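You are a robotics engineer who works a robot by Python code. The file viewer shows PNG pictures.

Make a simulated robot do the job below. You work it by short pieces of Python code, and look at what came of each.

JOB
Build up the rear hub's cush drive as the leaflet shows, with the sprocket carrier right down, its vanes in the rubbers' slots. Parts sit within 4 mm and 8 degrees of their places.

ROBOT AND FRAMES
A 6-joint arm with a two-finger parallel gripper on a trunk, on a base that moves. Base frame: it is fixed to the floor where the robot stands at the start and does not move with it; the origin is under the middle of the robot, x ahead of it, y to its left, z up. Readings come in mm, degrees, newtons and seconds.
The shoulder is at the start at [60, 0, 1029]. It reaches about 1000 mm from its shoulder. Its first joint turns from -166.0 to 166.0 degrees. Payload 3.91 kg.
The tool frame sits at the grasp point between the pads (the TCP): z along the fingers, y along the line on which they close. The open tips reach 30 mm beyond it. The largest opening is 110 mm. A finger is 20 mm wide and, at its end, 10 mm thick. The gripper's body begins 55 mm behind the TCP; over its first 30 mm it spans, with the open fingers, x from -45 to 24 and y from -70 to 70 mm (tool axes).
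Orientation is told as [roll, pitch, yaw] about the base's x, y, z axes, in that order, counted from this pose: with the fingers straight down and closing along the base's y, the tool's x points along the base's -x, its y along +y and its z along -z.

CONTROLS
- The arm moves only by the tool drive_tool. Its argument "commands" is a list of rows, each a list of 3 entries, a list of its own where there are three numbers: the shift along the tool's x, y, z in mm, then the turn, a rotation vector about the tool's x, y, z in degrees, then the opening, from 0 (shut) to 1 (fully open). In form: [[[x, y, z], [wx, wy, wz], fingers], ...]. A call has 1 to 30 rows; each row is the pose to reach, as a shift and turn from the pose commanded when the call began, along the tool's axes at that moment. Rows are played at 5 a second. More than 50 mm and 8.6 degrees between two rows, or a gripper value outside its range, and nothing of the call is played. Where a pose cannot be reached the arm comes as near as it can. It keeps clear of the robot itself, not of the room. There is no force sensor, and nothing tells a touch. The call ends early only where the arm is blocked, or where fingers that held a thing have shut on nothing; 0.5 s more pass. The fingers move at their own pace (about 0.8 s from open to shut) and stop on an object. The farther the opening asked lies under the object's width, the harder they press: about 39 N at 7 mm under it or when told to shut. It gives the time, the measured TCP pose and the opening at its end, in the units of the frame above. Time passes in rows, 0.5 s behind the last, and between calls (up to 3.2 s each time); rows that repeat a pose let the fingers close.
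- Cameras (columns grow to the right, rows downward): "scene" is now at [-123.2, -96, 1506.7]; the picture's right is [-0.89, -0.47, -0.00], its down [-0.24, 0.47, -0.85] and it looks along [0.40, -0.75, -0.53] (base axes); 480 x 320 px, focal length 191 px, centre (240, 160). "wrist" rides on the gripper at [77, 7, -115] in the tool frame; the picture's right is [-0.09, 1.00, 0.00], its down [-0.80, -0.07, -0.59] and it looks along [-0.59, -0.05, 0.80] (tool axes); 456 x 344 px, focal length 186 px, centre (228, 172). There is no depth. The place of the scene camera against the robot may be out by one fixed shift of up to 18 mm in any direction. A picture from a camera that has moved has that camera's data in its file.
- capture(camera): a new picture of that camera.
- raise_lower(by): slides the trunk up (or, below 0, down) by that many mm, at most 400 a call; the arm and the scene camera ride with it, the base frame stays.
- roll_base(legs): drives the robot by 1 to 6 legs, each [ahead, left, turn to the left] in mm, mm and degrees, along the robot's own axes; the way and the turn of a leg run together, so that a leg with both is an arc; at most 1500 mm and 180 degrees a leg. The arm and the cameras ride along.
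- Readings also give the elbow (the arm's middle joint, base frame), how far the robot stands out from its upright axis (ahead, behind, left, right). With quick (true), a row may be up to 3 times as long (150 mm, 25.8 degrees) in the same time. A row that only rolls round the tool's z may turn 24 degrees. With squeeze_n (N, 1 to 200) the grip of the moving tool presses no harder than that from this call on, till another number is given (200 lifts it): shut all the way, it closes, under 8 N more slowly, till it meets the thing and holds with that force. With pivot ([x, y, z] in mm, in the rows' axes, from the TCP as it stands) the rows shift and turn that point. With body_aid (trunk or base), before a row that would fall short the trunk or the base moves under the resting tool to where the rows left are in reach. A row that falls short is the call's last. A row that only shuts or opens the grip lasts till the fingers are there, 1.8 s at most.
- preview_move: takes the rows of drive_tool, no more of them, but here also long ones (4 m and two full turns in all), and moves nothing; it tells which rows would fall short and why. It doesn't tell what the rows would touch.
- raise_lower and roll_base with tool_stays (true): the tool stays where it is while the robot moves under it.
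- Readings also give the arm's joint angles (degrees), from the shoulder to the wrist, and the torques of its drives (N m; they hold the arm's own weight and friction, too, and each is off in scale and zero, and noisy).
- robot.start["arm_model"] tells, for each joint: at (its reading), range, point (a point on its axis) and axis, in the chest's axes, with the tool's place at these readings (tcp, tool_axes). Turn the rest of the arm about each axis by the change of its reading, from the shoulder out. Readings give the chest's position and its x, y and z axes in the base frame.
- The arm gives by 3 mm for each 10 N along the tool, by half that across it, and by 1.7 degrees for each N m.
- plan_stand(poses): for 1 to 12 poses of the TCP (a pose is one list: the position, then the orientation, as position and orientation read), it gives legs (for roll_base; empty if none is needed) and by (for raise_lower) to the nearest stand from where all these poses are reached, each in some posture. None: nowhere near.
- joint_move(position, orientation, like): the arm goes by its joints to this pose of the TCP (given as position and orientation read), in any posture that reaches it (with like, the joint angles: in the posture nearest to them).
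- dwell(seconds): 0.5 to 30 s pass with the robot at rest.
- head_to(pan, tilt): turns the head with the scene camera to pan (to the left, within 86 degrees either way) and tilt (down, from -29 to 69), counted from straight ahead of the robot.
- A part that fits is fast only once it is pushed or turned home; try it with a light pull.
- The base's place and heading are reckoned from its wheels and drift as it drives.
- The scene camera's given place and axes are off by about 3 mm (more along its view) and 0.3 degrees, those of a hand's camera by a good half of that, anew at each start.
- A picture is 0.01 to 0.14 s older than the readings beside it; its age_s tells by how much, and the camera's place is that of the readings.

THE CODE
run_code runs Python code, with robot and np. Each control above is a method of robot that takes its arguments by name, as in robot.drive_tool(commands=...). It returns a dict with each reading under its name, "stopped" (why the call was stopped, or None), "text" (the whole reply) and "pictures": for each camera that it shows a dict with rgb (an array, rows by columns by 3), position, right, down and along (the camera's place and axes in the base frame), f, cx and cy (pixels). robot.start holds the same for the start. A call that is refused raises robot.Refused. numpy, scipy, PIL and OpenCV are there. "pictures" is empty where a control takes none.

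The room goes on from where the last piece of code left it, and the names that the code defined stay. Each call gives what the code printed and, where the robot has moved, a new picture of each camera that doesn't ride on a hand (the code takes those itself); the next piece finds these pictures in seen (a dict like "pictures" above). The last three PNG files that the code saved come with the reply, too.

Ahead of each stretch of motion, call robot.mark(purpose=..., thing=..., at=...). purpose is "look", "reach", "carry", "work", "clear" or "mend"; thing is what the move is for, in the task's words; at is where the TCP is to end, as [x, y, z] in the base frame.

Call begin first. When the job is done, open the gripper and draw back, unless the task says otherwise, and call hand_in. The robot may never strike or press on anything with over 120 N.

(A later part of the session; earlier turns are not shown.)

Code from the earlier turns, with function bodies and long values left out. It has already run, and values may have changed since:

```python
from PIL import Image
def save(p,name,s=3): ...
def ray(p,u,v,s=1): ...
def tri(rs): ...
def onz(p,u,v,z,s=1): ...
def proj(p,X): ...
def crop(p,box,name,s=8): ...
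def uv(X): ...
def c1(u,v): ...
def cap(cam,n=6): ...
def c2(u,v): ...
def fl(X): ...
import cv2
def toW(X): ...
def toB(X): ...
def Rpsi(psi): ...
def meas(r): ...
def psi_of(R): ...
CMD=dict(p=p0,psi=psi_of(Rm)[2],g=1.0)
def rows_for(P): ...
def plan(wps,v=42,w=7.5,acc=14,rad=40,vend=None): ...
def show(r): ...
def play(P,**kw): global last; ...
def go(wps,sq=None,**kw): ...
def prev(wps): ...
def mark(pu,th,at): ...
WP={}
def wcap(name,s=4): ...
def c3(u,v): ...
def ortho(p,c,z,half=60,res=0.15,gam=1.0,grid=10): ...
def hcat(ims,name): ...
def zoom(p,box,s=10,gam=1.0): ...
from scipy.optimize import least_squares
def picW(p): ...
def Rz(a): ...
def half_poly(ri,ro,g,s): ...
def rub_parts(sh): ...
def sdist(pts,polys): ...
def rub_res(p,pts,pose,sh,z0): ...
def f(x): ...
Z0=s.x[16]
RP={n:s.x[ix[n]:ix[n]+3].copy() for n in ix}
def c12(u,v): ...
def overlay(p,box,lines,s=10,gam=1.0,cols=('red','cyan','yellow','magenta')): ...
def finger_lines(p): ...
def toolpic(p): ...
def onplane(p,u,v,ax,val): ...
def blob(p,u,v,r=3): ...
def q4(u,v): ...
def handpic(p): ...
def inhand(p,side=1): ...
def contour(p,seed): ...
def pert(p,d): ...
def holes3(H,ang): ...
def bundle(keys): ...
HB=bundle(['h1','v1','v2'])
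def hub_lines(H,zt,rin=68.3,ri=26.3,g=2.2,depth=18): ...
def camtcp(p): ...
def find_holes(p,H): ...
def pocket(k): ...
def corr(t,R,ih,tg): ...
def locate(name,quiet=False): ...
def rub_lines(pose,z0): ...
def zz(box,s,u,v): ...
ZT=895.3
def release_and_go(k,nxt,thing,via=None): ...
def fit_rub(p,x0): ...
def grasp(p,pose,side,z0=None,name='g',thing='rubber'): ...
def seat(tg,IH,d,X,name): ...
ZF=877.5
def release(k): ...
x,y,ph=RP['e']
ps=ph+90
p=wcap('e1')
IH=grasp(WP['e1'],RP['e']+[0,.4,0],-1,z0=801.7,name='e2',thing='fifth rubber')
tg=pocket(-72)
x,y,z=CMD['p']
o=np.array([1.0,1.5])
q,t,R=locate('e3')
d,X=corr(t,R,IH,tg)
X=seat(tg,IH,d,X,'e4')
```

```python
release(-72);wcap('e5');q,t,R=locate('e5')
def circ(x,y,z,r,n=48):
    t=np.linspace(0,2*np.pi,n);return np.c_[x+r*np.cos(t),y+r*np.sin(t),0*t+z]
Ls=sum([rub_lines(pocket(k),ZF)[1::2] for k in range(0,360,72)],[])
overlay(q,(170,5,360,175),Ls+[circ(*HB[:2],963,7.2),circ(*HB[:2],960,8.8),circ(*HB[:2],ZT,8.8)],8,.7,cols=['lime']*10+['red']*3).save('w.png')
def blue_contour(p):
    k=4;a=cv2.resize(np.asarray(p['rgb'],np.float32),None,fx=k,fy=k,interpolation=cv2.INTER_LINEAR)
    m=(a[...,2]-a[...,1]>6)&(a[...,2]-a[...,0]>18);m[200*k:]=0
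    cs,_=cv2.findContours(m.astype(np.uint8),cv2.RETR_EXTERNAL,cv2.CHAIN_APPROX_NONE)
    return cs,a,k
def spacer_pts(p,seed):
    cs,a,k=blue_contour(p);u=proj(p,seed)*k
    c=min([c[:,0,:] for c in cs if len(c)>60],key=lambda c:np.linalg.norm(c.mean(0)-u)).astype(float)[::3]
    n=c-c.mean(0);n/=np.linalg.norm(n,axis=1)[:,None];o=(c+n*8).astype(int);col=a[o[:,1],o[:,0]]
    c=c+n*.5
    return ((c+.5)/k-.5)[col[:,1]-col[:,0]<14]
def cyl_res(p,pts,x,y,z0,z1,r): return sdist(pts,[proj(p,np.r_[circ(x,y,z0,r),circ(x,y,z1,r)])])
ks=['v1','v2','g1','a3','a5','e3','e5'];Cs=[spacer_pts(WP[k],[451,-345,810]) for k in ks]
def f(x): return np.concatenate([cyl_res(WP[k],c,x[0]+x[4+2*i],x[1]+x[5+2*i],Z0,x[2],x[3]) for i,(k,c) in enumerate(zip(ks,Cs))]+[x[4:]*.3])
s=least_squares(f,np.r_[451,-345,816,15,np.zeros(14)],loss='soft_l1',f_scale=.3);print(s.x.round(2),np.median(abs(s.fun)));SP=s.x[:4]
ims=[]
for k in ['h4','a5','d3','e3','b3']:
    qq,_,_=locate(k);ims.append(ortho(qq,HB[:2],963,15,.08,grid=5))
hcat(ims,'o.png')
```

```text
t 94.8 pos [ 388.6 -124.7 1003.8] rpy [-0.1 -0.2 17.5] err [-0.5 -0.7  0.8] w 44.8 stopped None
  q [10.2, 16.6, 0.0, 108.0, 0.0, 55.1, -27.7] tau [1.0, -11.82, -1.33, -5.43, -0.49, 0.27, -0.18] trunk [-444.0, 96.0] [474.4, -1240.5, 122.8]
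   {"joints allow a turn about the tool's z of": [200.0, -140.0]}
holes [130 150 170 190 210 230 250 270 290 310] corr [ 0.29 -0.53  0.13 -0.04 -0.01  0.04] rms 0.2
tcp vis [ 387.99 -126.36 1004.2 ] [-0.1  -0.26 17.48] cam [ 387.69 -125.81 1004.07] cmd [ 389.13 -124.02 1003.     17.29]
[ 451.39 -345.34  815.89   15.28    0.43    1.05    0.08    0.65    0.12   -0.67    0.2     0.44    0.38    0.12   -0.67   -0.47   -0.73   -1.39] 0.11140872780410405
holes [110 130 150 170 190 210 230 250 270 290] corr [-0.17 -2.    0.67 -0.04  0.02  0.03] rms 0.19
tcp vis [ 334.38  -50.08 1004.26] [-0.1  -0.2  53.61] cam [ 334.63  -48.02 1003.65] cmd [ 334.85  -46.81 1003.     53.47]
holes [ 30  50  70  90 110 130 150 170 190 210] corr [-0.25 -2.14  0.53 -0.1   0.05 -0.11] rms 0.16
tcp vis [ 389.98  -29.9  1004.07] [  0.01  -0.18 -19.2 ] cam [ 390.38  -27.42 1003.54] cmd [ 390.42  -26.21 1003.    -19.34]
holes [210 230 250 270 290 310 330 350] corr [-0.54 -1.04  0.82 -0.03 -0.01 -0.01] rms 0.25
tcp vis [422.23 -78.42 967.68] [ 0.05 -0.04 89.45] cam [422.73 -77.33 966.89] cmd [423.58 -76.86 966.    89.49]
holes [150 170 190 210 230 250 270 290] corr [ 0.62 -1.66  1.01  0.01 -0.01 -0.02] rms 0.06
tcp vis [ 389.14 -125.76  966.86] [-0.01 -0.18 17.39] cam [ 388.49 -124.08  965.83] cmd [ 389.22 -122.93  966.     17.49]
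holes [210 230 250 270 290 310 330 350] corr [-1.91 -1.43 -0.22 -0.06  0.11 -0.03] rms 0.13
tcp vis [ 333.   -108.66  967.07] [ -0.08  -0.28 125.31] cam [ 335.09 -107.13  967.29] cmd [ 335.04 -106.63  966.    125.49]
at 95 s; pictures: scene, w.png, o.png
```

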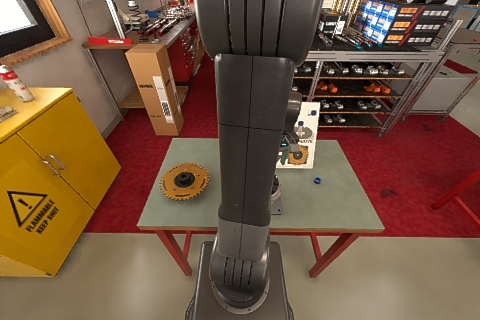

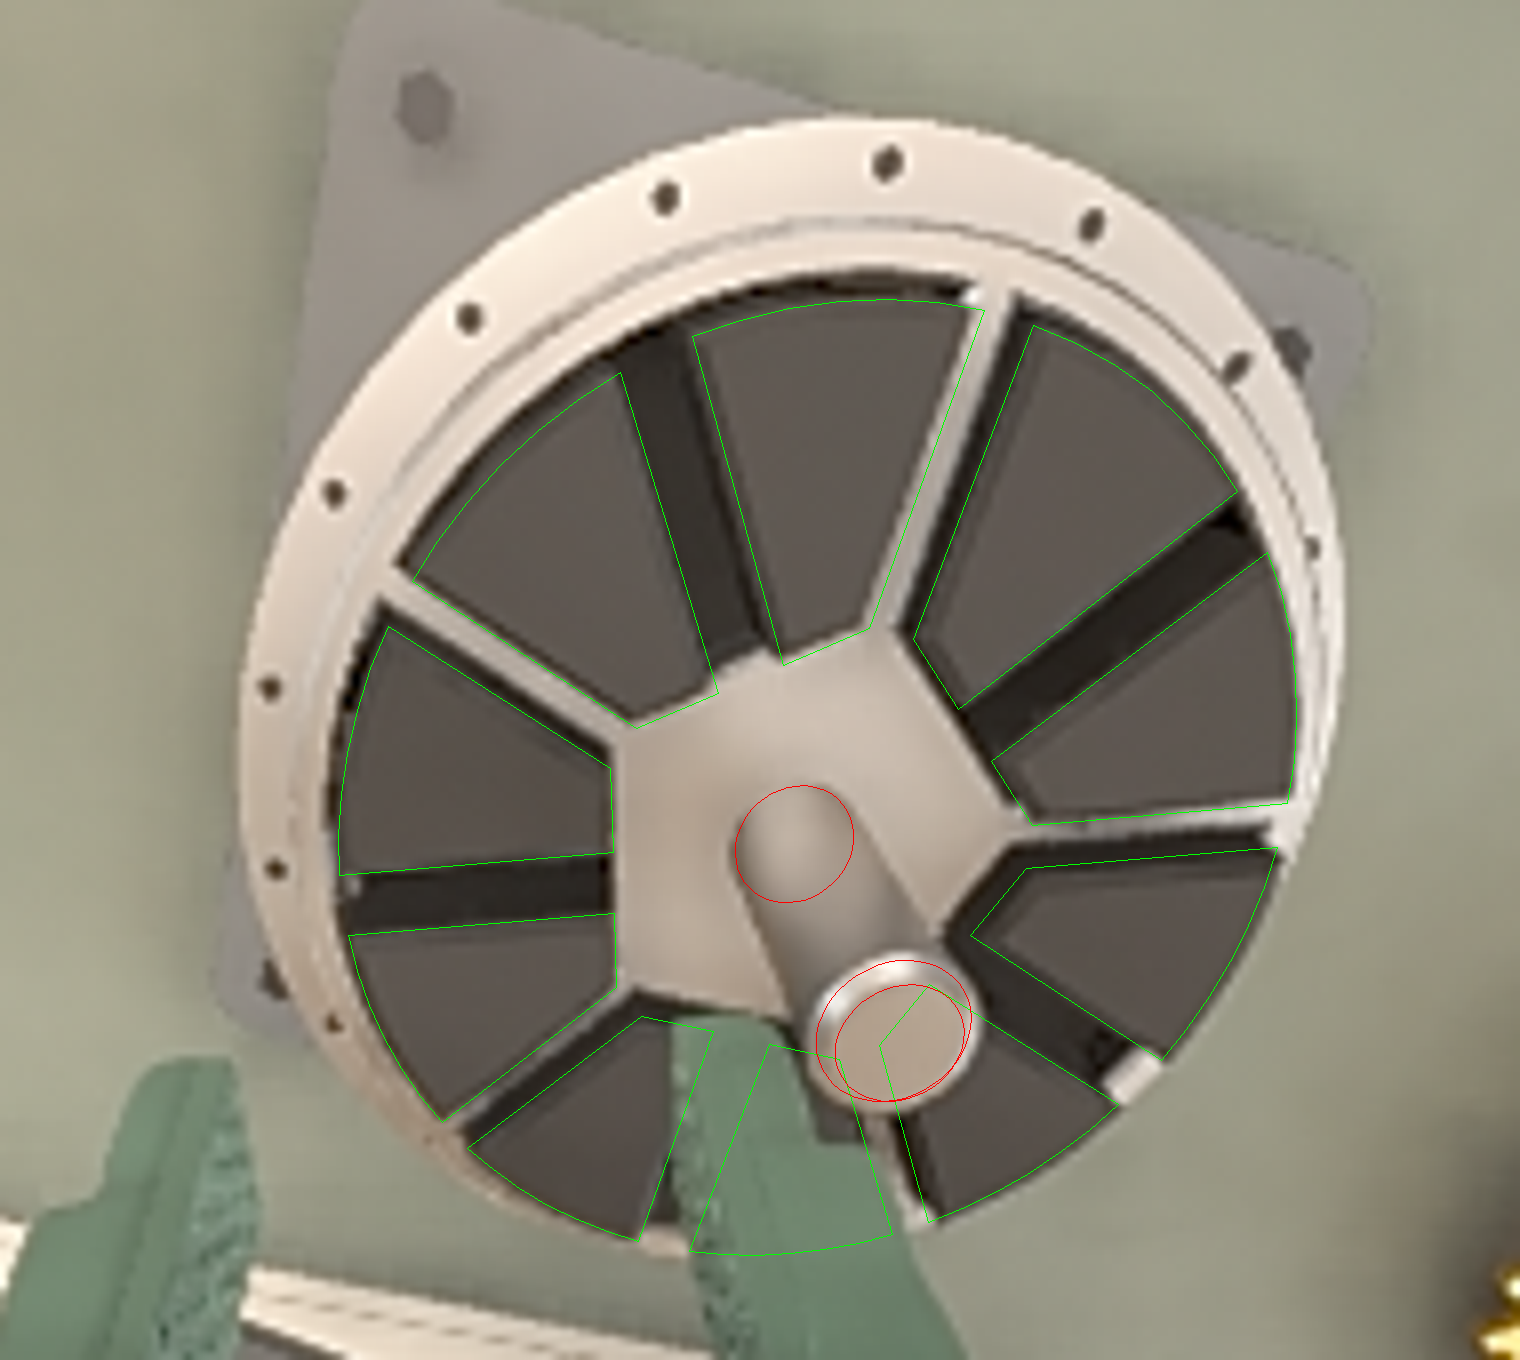

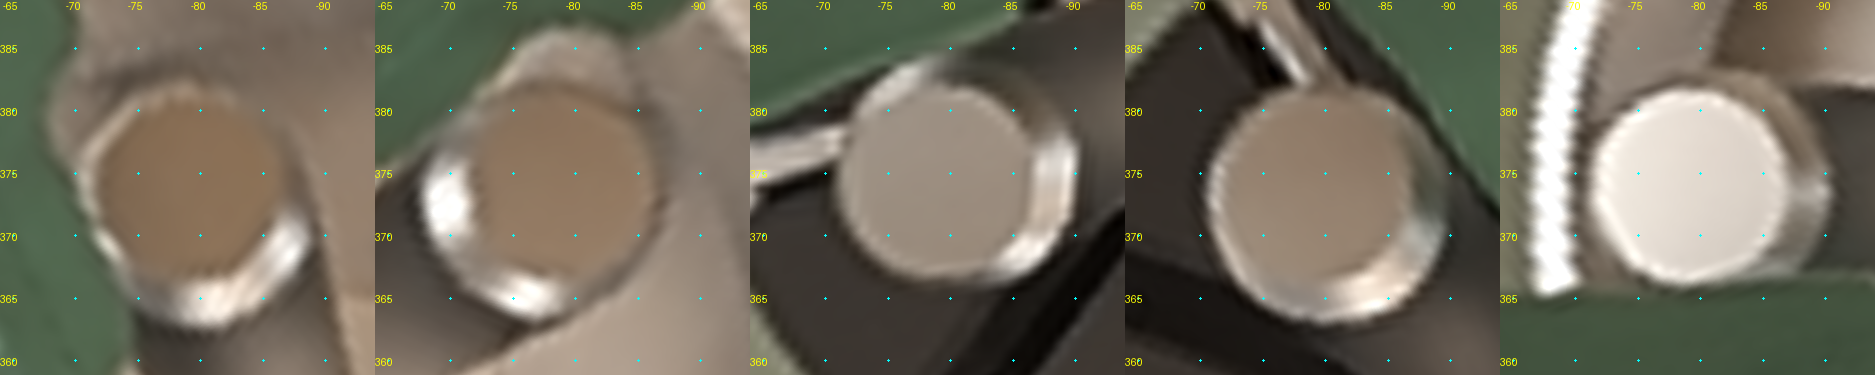

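```python
x,y=SP[:2]+[0,.5]
mark("reach","spacer",[x,y,839])
go([[410,-210,985,17.5,.45],[x,y,905,17.5,.48],[x,y,868,17.5,.48]],v=46,rad=50)
p=wcap('s1');c=spacer_pts(p,[x,y,810])
def fit_sp(p,c,x0):
    s=least_squares(lambda x:cyl_res(p,c,x[0],x[1],x0[2],x0[2]+14.9,15.2),x0[:2],loss='soft_l1',f_scale=.3)
    s2=least_squares(lambda x:cyl_res(p,c,x[0],x[1],x[2],x[2]+14.9,15.2),np.r_[s.x,x0[2]],loss='soft_l1',f_scale=.3)
    print('spacer',s.x.round(2),np.median(abs(s.fun)).round(2),'free z',s2.x.round(2),np.median(abs(s2.fun)).round(2));return s.x
sx=fit_sp(p,c,np.array([x,y,Z0]));print(camtcp(p)[0])
```

```text
t 97.4 pos [ 451.6 -345.   866.8] rpy [ 0.   0.3 17.6] err [ 0.2 -0.2 -1.2] w 52.8 stopped None
  q [34.2, 48.0, 0.0, 84.7, -0.2, 47.3, -51.6] tau [0.65, -23.28, -1.17, -4.64, -0.41, 0.35, -0.1] trunk [-444.0, 96.0] [474.4, -1240.5, 122.8]
   {"joints allow a turn about the tool's z of": [220.0, -120.0]}
spacer [ 452.79 -345.37] 0.21 free z [ 451.91 -345.52  803.02] 0.15
[ 454.01113997 -345.39560654  867.06477669]
at 97 s; pictures: scene, w.png
```

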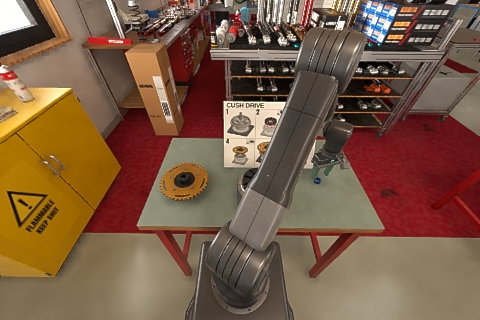

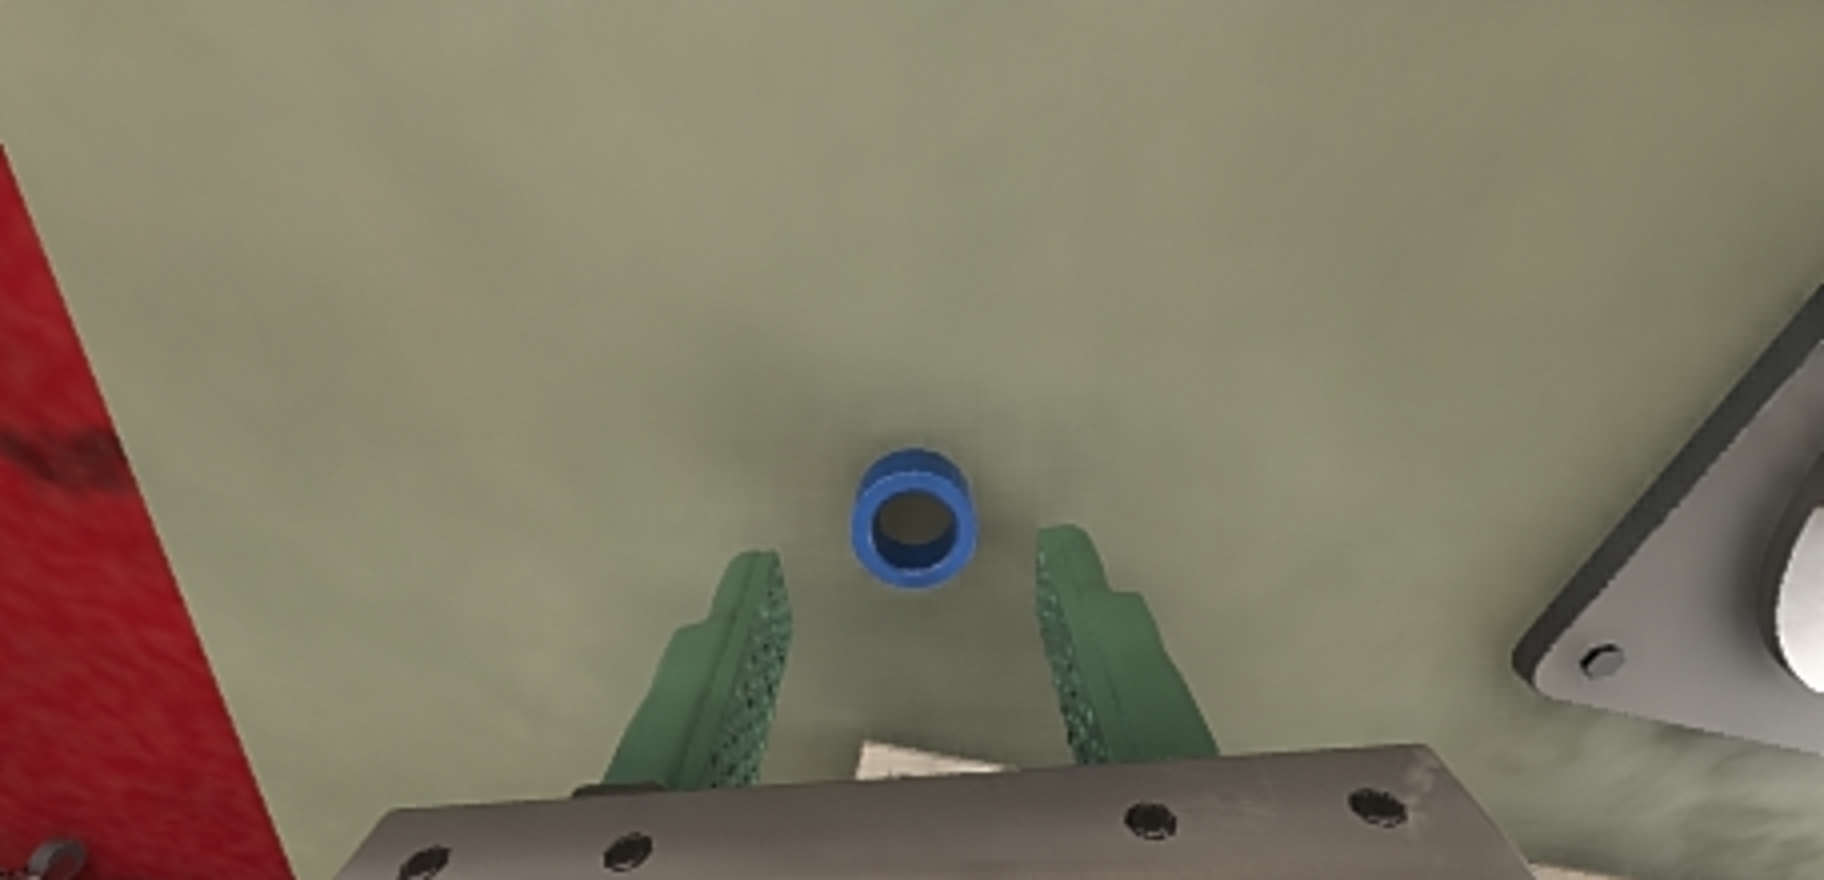

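```python
x,y=CMD['p'][:2]+[-1.2,0];z=839.3;G=.19
mark("reach","spacer",[x,y,z])
r=play(list(plan([[x,y,z+12,17.5,.42],[x,y,z,17.5,.4]],vend=8,rad=6))+[[x,y,z,17.5,G]]);assert 26<r['width']<32
p=wcap('s2');hp=handpic(p);sx=fit_sp(hp,spacer_pts(hp,[0,0,-30]),np.array([0,0,-38.]))
mark("carry","spacer onto the axle",[*HB[:2],934])
go([[x,y,z+60,17.5,G],[400,-170,1020,17.5,G],[HB[0]+1,HB[1]+3,1022,17.5,G],[HB[0]+1,HB[1]+3,1009,17.5,G]],rad=50,v=46)
p=wcap('s3');q,t,R=locate('s3');hp=handpic(p);sx=fit_sp(hp,spacer_pts(hp,[0,0,-30]),np.array([0,0,-38.]))
IS=np.array([*sx,0,-38.]);d,X=corr(t,R,IS,np.array([*HB[:2],17.5]))
overlay(q,(130,15,330,190),[circ(*HB[:2],963.3,7.5),circ(*X[:2],X[2],15.2),circ(*X[:2],X[2]+14.9,15.2),circ(*X[:2],X[2]+14.9,10.2)],7,.8,cols=['red']+['lime']*3).save('w.png')
```

```text
t 99.7 pos [ 451.4 -344.2  839.1] rpy [ 0.3 -0.1 17.6] err [ 1.2  0.6 -0.2] w 28.3 stopped None
  q [34.4, 50.9, 0.0, 85.1, 0.1, 44.2, -52.0] tau [0.94, -24.22, -1.26, -4.4, -0.45, 0.44, -0.14] trunk [-444.0, 96.0] [474.4, -1240.5, 122.8]
   {"joints allow a turn about the tool's z of": [220.0, -120.0]}
spacer [ 0.31 -0.49] 0.2 free z [  1.21  -0.58 -39.76] 0.22
t 103.0 pos [ 374.9  -76.7 1010.5] rpy [ 0.3 -0.1 17.6] err [ 0.  -0.8  1.5] w 28.3 stopped None
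  q [2.2, 12.9, 0.0, 111.4, 0.2, 55.8, -19.8] tau [0.9, -10.02, -1.47, -5.73, -0.48, 0.41, -0.16] trunk [-444.0, 96.0] [474.4, -1240.5, 122.8]
   {"joints allow a turn about the tool's z of": [190.0, -150.0]}
holes [110 130 150 170 190 210 230 250 270 290] corr [-0.12 -1.4   1.06 -0.05  0.   -0.02] rms 0.18
tcp vis [ 374.44  -78.15 1009.75] [ 0.1  -0.   17.45] cam [ 374.56  -76.63 1008.71] cmd [ 374.88  -75.94 1009.     17.5 ]
spacer [ 0.05 -0.4 ] 0.19 free z [  0.49  -0.44 -38.86] 0.16
part bottom [374.58 -78.45 971.75] need [-0.7  -0.49  0.05]
at 103 s; pictures: scene, w.png
```

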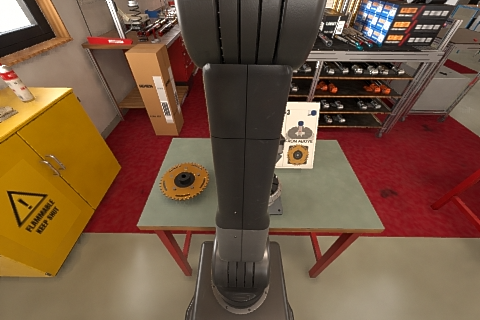

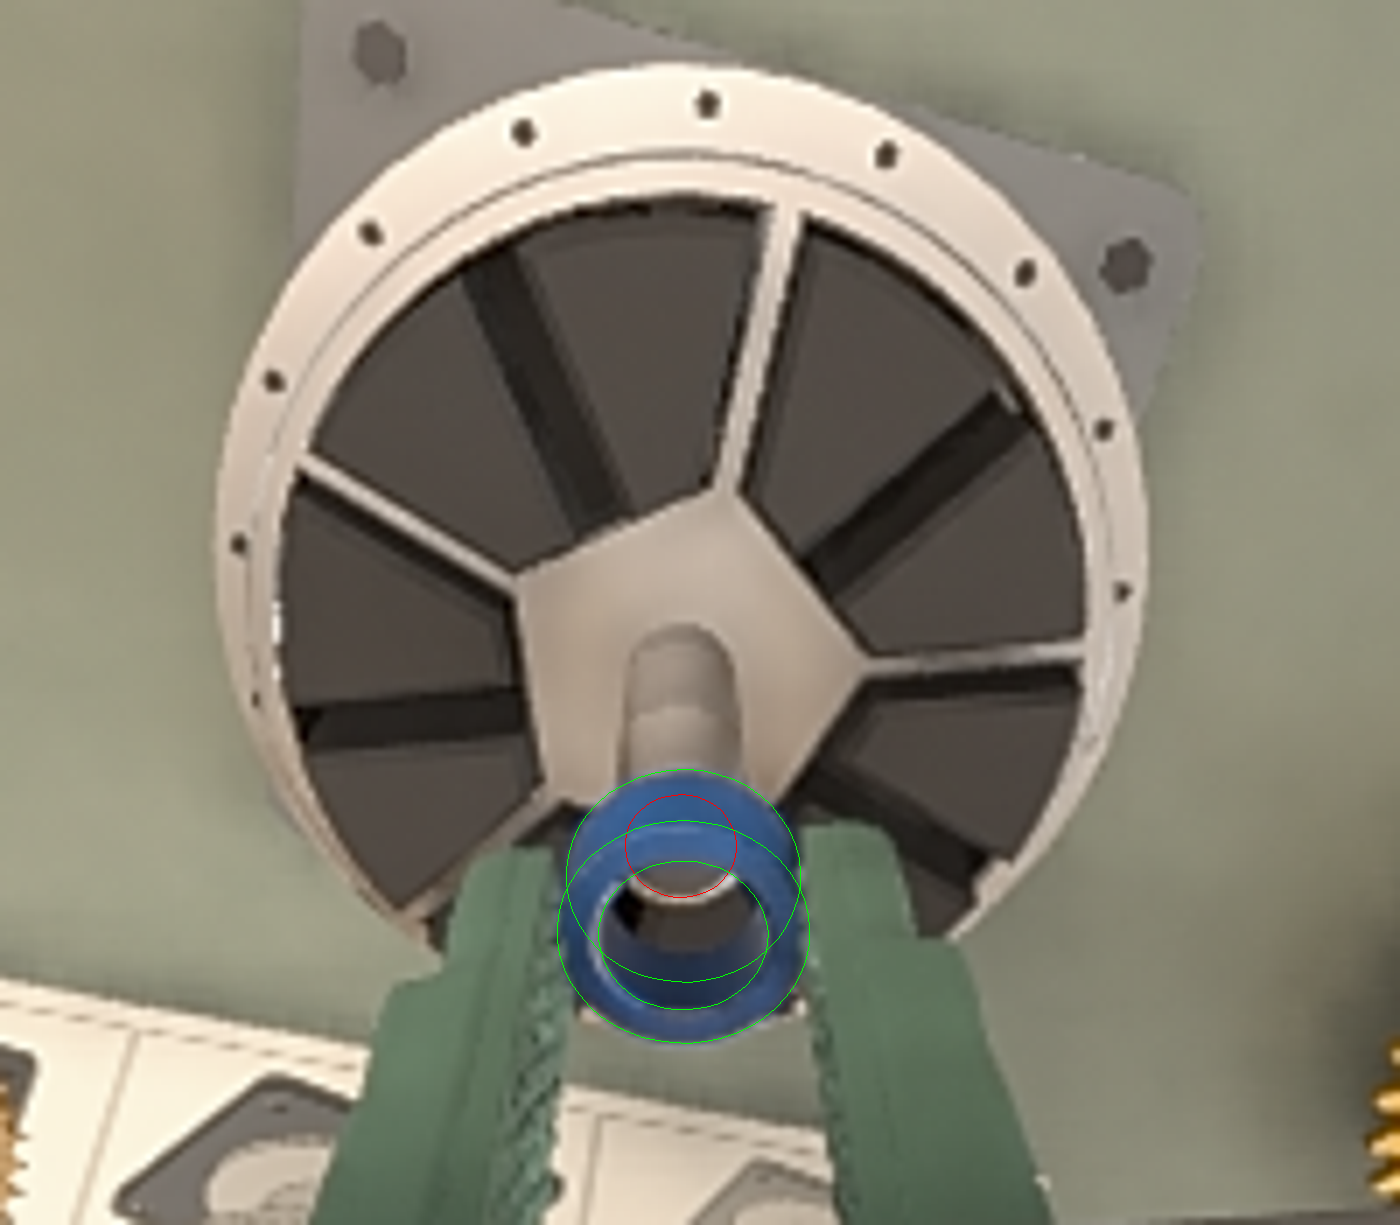

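```python
x,y=CMD['p'][:2]+d[:2]+[-.2,0];z=CMD['p'][2]+ZT+.3-X[2]
play([[x,y,z_,17.5,G] for z_ in [1005,1001,997,992,982,968,954,943,z+3,z]])
p=wcap('s4');q,t,R=locate('s4');hp=handpic(p);d,X=corr(t,R,IS,np.array([*HB[:2],17.5]))
overlay(q,(110,15,350,200),[circ(*HB[:2],ZT,15.2),circ(*HB[:2],ZT+14.9,15.2)],7,.8,cols=['lime']*3).save('w.png')
```

```text
t 105.4 pos [374.9 -77.3 932.8] rpy [ 0.3 -0.1 17.6] err [ 0.9 -0.9 -0. ] w 28.2 stopped None
  q [2.3, 22.8, 0.0, 116.7, 0.2, 40.5, -20.1] tau [1.14, -12.94, -1.54, -3.36, -0.25, 0.37, -0.17] trunk [-444.0, 96.0] [474.4, -1240.5, 122.8]
   {"joints allow a turn about the tool's z of": [190.0, -150.0]}
holes [130 150 170 190 210 230 250 270] corr [ 0.01 -1.07  0.46 -0.02 -0.01  0.02] rms 0.26
tcp vis [373.89 -78.8  933.53] [ 0.11 -0.06 17.56] cam [373.86 -77.71 933.06] cmd [373.98 -76.43 932.85  17.5 ]
part bottom [374.07 -79.09 895.53] need [-0.19  0.15 -0.06]
at 105 s; pictures: scene, w.png
```

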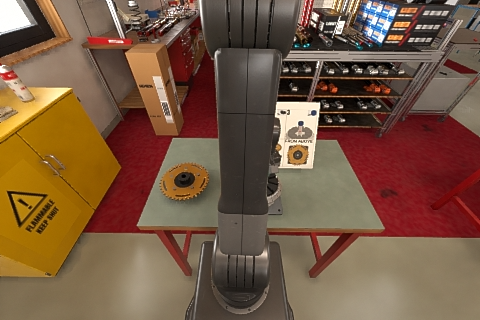

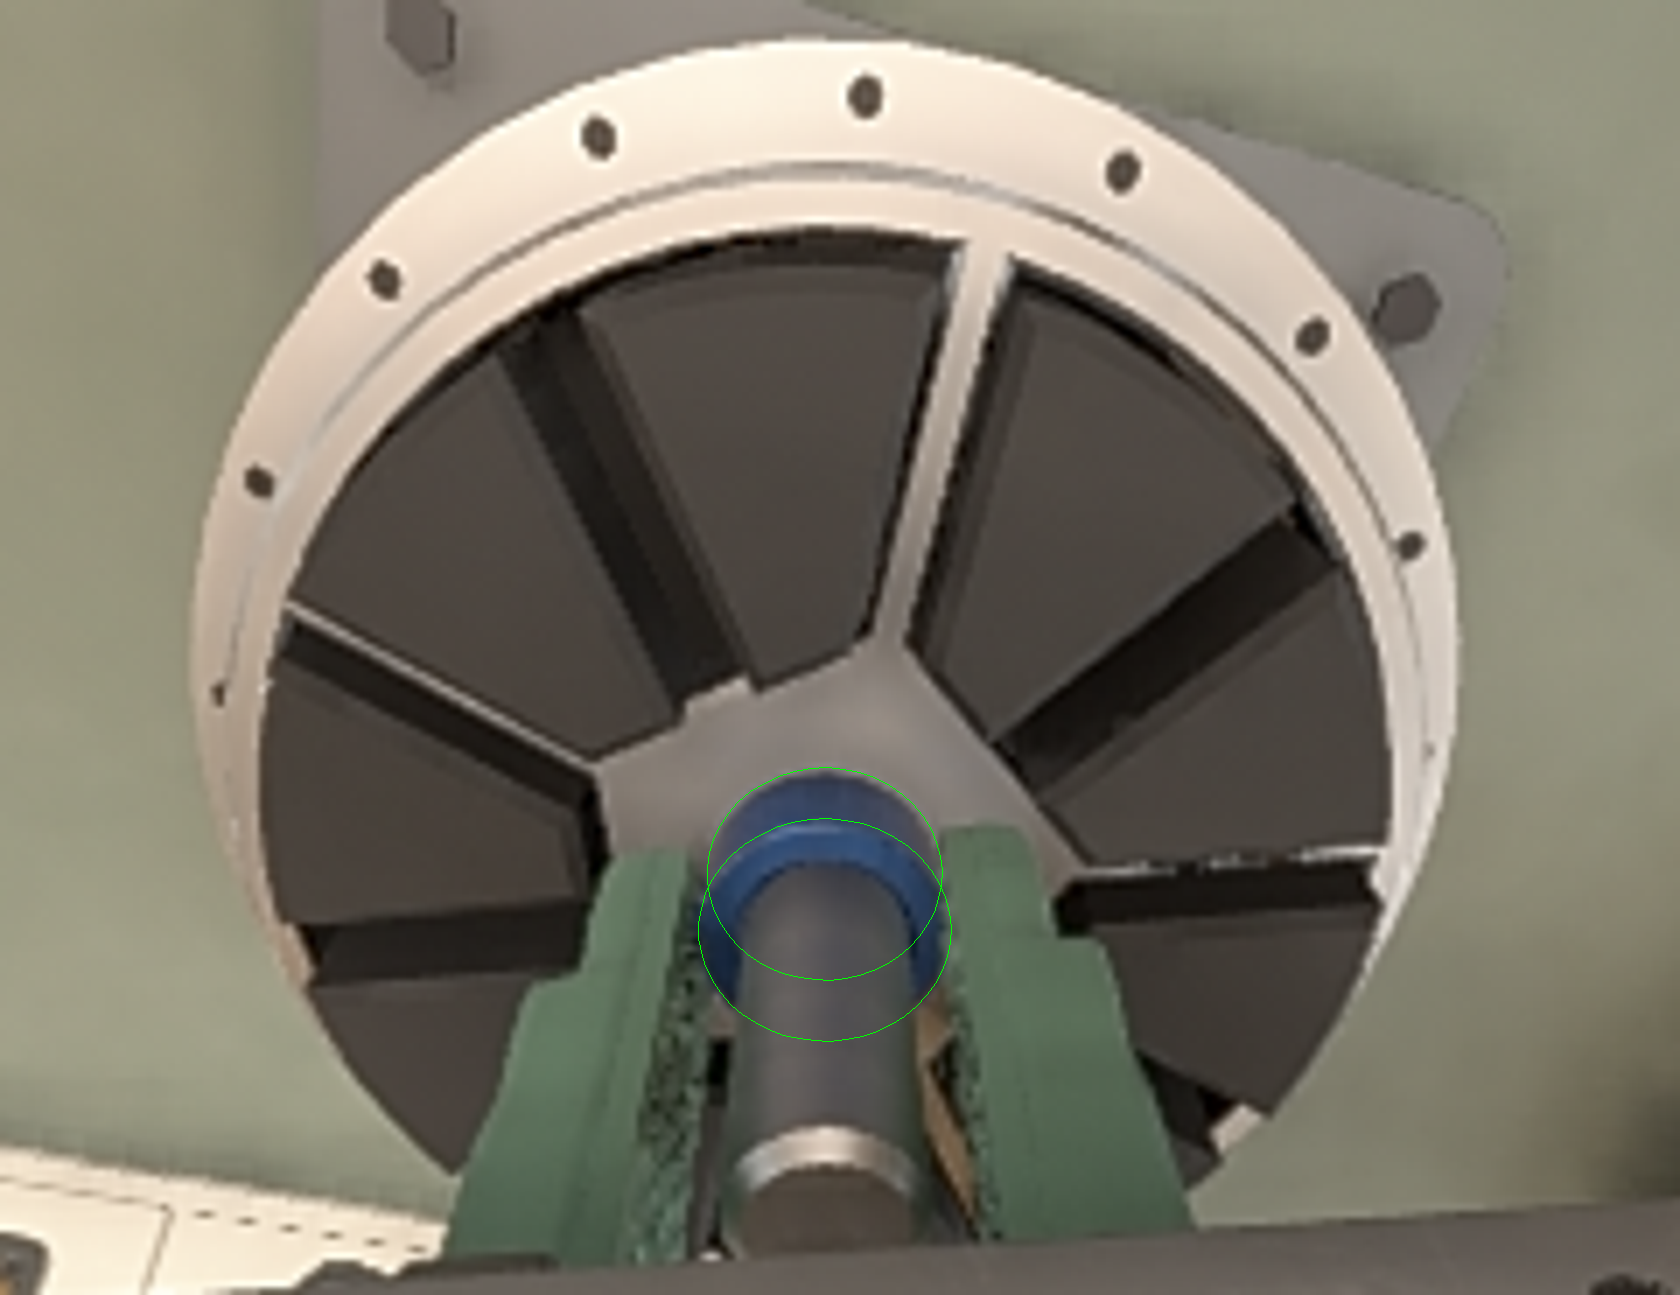

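```python
x,y,z=CMD['p']
mark("clear","spacer",[x,y,1008])
play([[x,y,z,17.5,.305],[x,y,z,17.5,.305],[x,y,z+4,17.5,.305],[x,y,z+16,17.5,.305],[x,y,z+45,17.5,.305],[x,y,1008,17.5,.305]])
p=wcap('s5');q,t,R=locate('s5')
overlay(q,(130,0,456,190),Ls+[circ(*HB[:2],ZT,15.2),circ(*HB[:2],ZT+14.9,15.2)],5,.8,cols=['lime']*12).save('w.png')
hcat([ortho(WP[k],(440,240),832,120,.4,grid=20) for k in('a5','e1')]+[ortho(WP['s5'],(440,240),832,120,.4,grid=20)],'o.png')
# leaflet rectification
A=np.array([536,77.5,804.]);B=np.array([531,-345,804.]);ex=(B-A)/np.linalg.norm(B-A);fw=np.array([-ex[1],ex[0],0]);ey=fw*np.cos(np.radians(60))+[0,0,np.sin(np.radians(60))]
def leaf(p,res=.5):
    u=np.arange(0,430,res);v=np.arange(305,0,-res);X=A+u[None,:,None]*ex+v[:,None,None]*ey
    m=proj(p,X).astype(np.float32)
    return Image.fromarray(np.clip(cv2.remap(np.asarray(p['rgb'],np.float32),m[...,0],m[...,1],cv2.INTER_CUBIC),0,255).astype(np.uint8))
hcat([leaf(WP['d5']),leaf(WP['h1'])],'z.png')
```

```text
t 107.5 pos [ 374.9  -75.8 1009.5] rpy [ 0.3 -0.1 17.6] err [0.9 0.6 1.5] w 32.8 stopped None
  q [2.3, 13.0, 0.0, 111.4, 0.2, 55.6, -19.9] tau [1.5, -10.03, -1.44, -5.92, -0.45, 0.45, -0.18] trunk [-444.0, 96.0] [474.4, -1240.5, 122.8]
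   {"joints allow a turn about the tool's z of": [190.0, -150.0]}
holes [110 130 150 170 190 210 230 250 270 290] corr [-0.14 -1.54  0.17 -0.06 -0.   -0.06] rms 0.18
tcp vis [ 374.69  -78.74 1008.94] [ 0.13  0.01 17.51] cam [ 374.82  -76.99 1008.79] cmd [ 373.98  -76.43 1008.     17.5 ]
at 108 s; pictures: scene, w.png, o.png, z.png
```

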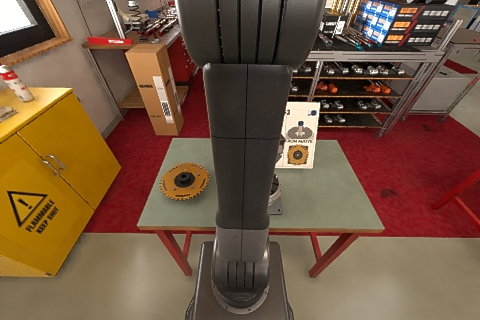

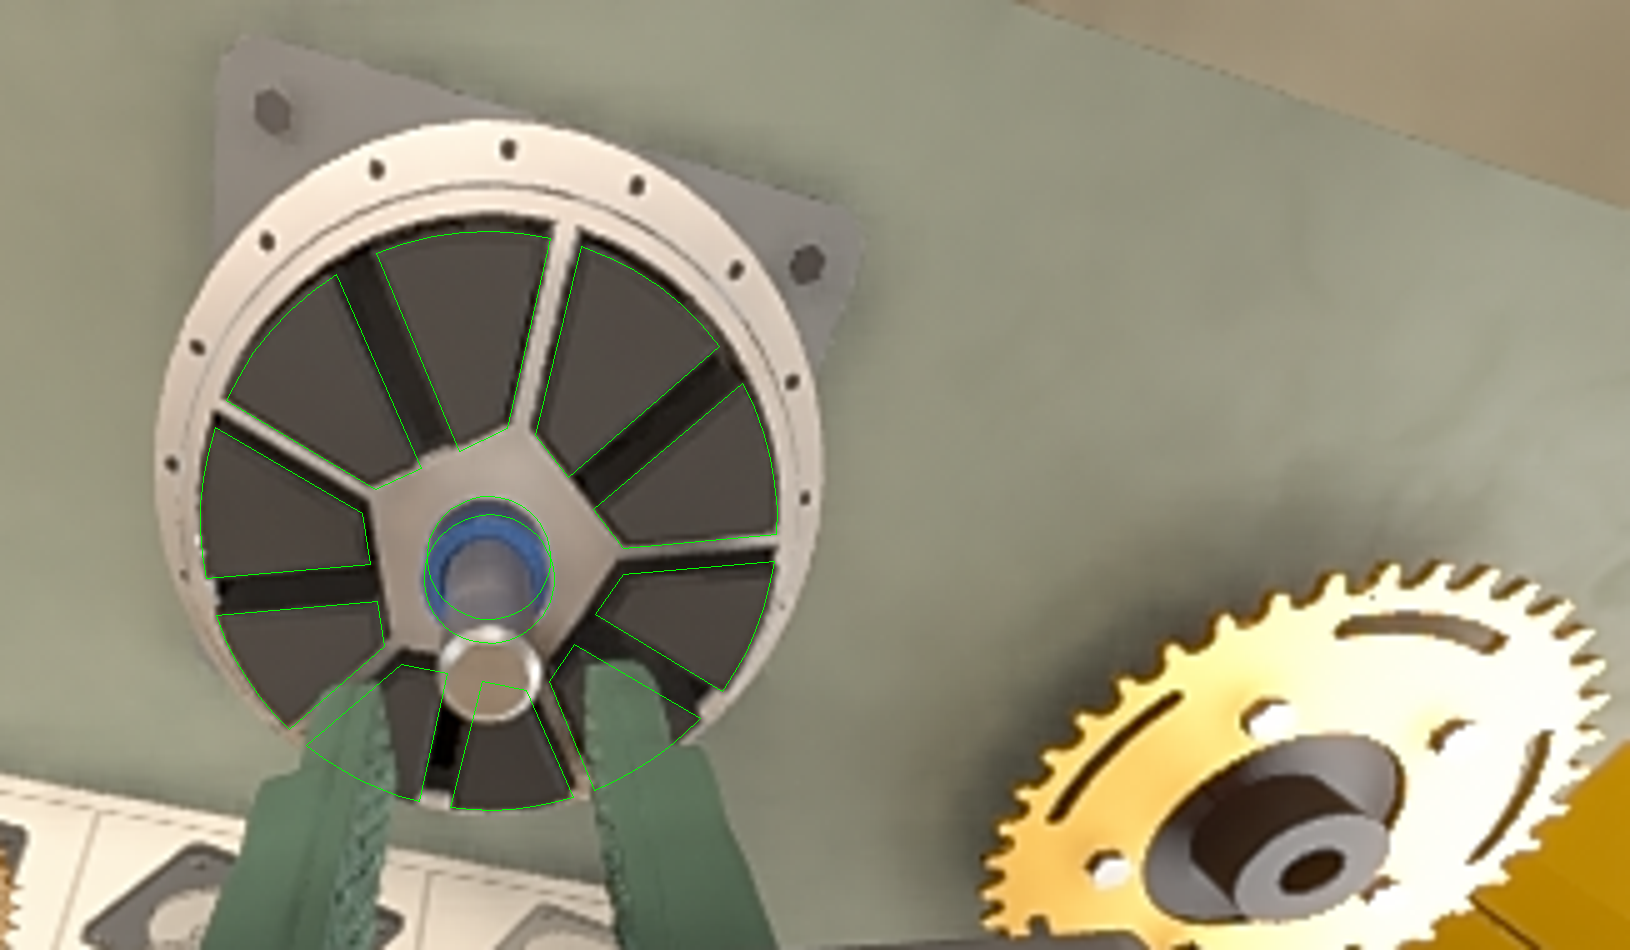

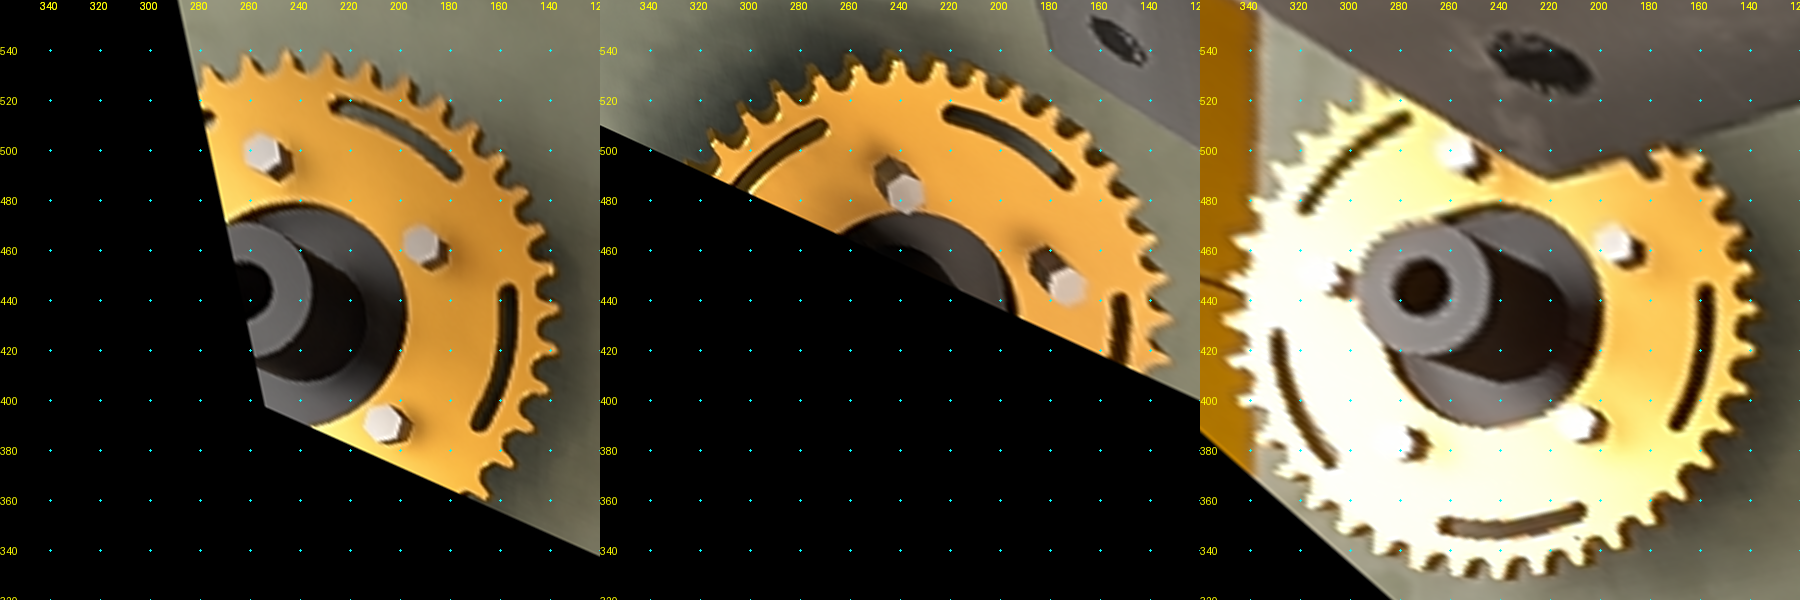

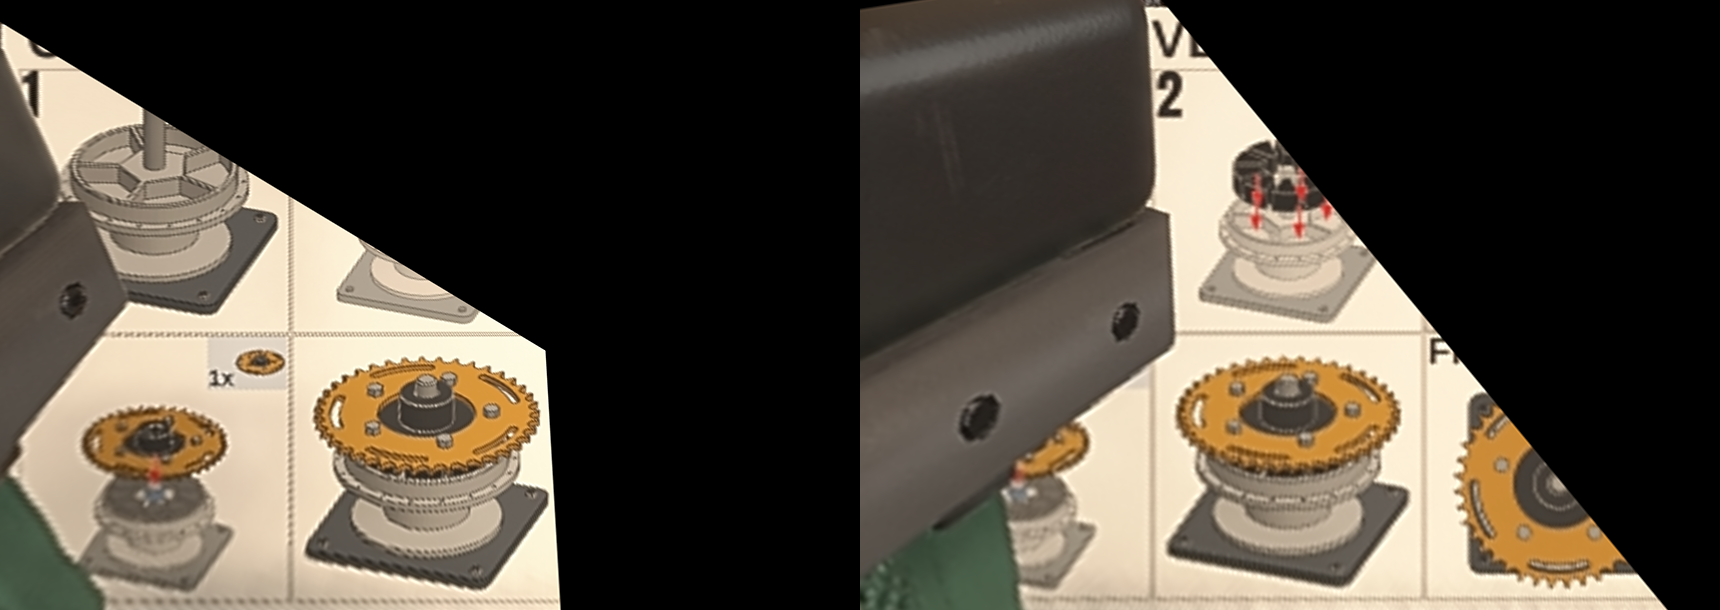

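```python
ims=[]
for k in('s5','h1'):
    p=WP[k];t,_=camtcp(p);ims.append(overlay(p,(0,0,456,344),[circ(t[0],t[1],t[2]-35,106)],2))
hcat(ims,'z.png')
qa,_,_=locate('a5');qs,_,_=locate('s5')
print('bore',tri([ray(qs,*zz((130,0),5,1311,871)),ray(qa,*proj(WP['a5'],[444.5,262.5,832]))]))
print('bolt',tri([ray(qs,*zz((130,0),5,1108,871)),ray(qa,1563,326,4),ray(WP['e1'],78,773,4)]))
print(onz(qs,*zz((130,0),5,1311,871),860))
```

```text
holes [ 30  50  70  90 110 130 150 170 190 210] corr [-0.25 -2.14  0.53 -0.1   0.05 -0.11] rms 0.16
tcp vis [ 389.98  -29.9  1004.07] [  0.01  -0.18 -19.2 ] cam [ 390.38  -27.42 1003.54] cmd [ 390.42  -26.21 1003.    -19.34]
holes [110 130 150 170 190 210 230 250 270 290] corr [-0.14 -1.54  0.17 -0.06 -0.   -0.06] rms 0.18
tcp vis [ 374.69  -78.74 1008.94] [ 0.13  0.01 17.51] cam [ 374.82  -76.99 1008.79] cmd [ 373.98  -76.43 1008.     17.5 ]
bore (array([432.4, 235.9, 858.3]), [0.5, 0.5])
bolt (array([458.1, 184.7, 839.1]), [1.0, 0.9, 1.5])
[430.91562922 233.67290118 860.        ]
at 108 s; pictures: z.png
```

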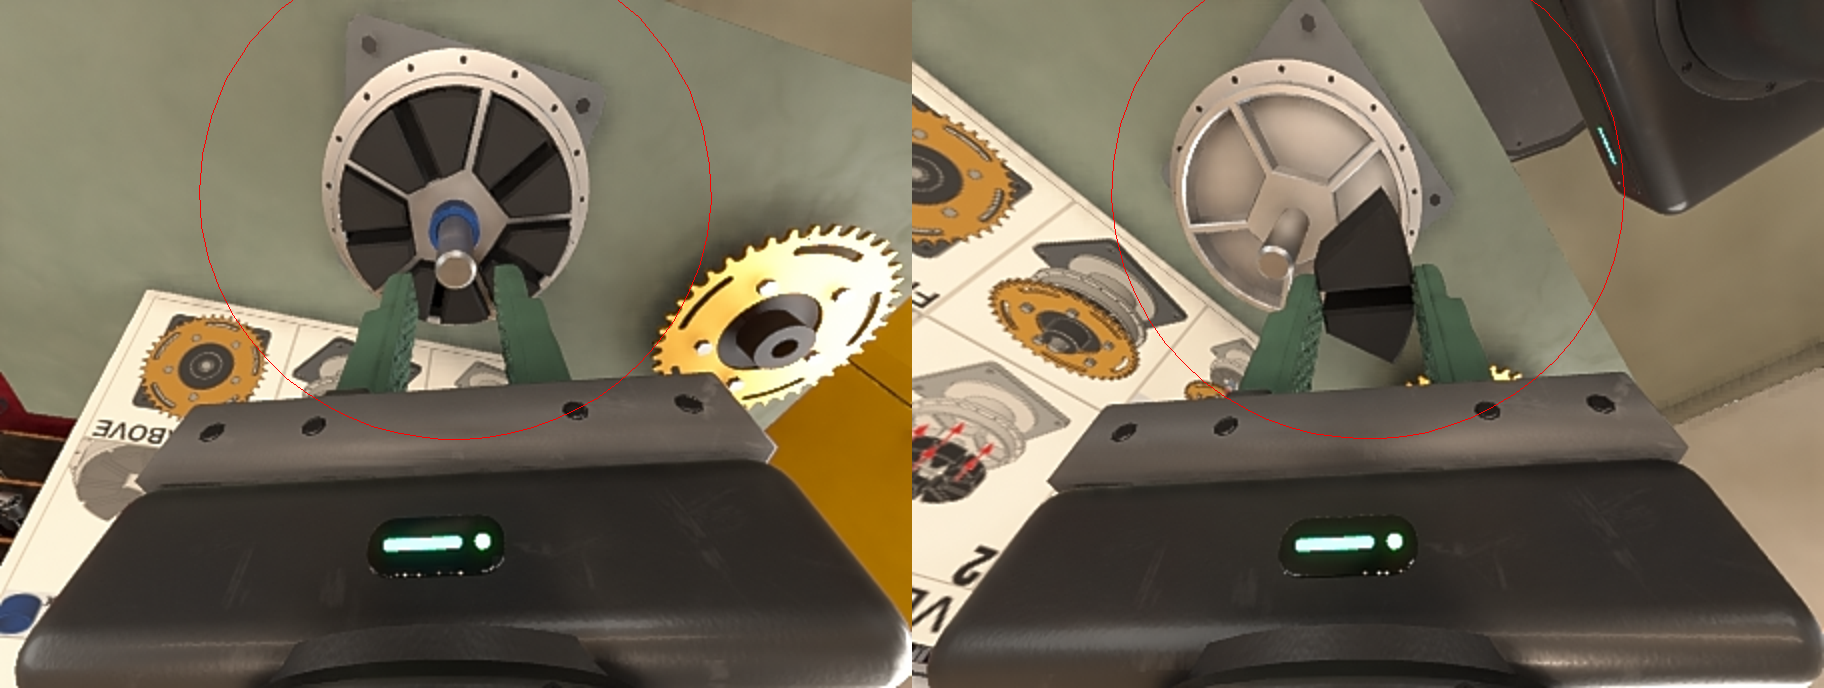

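```python
mark("reach","sprocket carrier",[432.5,238,868])
go([[385,-10,1008,19,.55],[432.5,238,950,25,.68],[432.5,238,912,25,.68]],v=46,rad=50)
p=wcap('c1');t,R=camtcp(p);print(t)
hcat([ortho(p,(432,237),834,110,.25),ortho(p,(432,237),858.3,35,.08,grid=5,gam=.7)],'o.png')
```

```text
t 110.2 pos [432.3 238.7 912.5] rpy [ 0.  -0.3 24.9] err [-0.2  0.7  0.5] w 75.1 stopped None
  q [-41.1, 36.1, 0.0, 98.3, 0.0, 45.3, 16.1] tau [0.98, -18.11, -1.31, -4.41, -0.44, 0.34, -0.12] trunk [-444.0, 96.0] [474.4, -1240.5, 122.8]
   {"joints allow a turn about the tool's z of": [150.0, -180.0]}
[431.8694232  238.66821726 912.03833333]
at 110 s; pictures: scene, w.png, o.png
```

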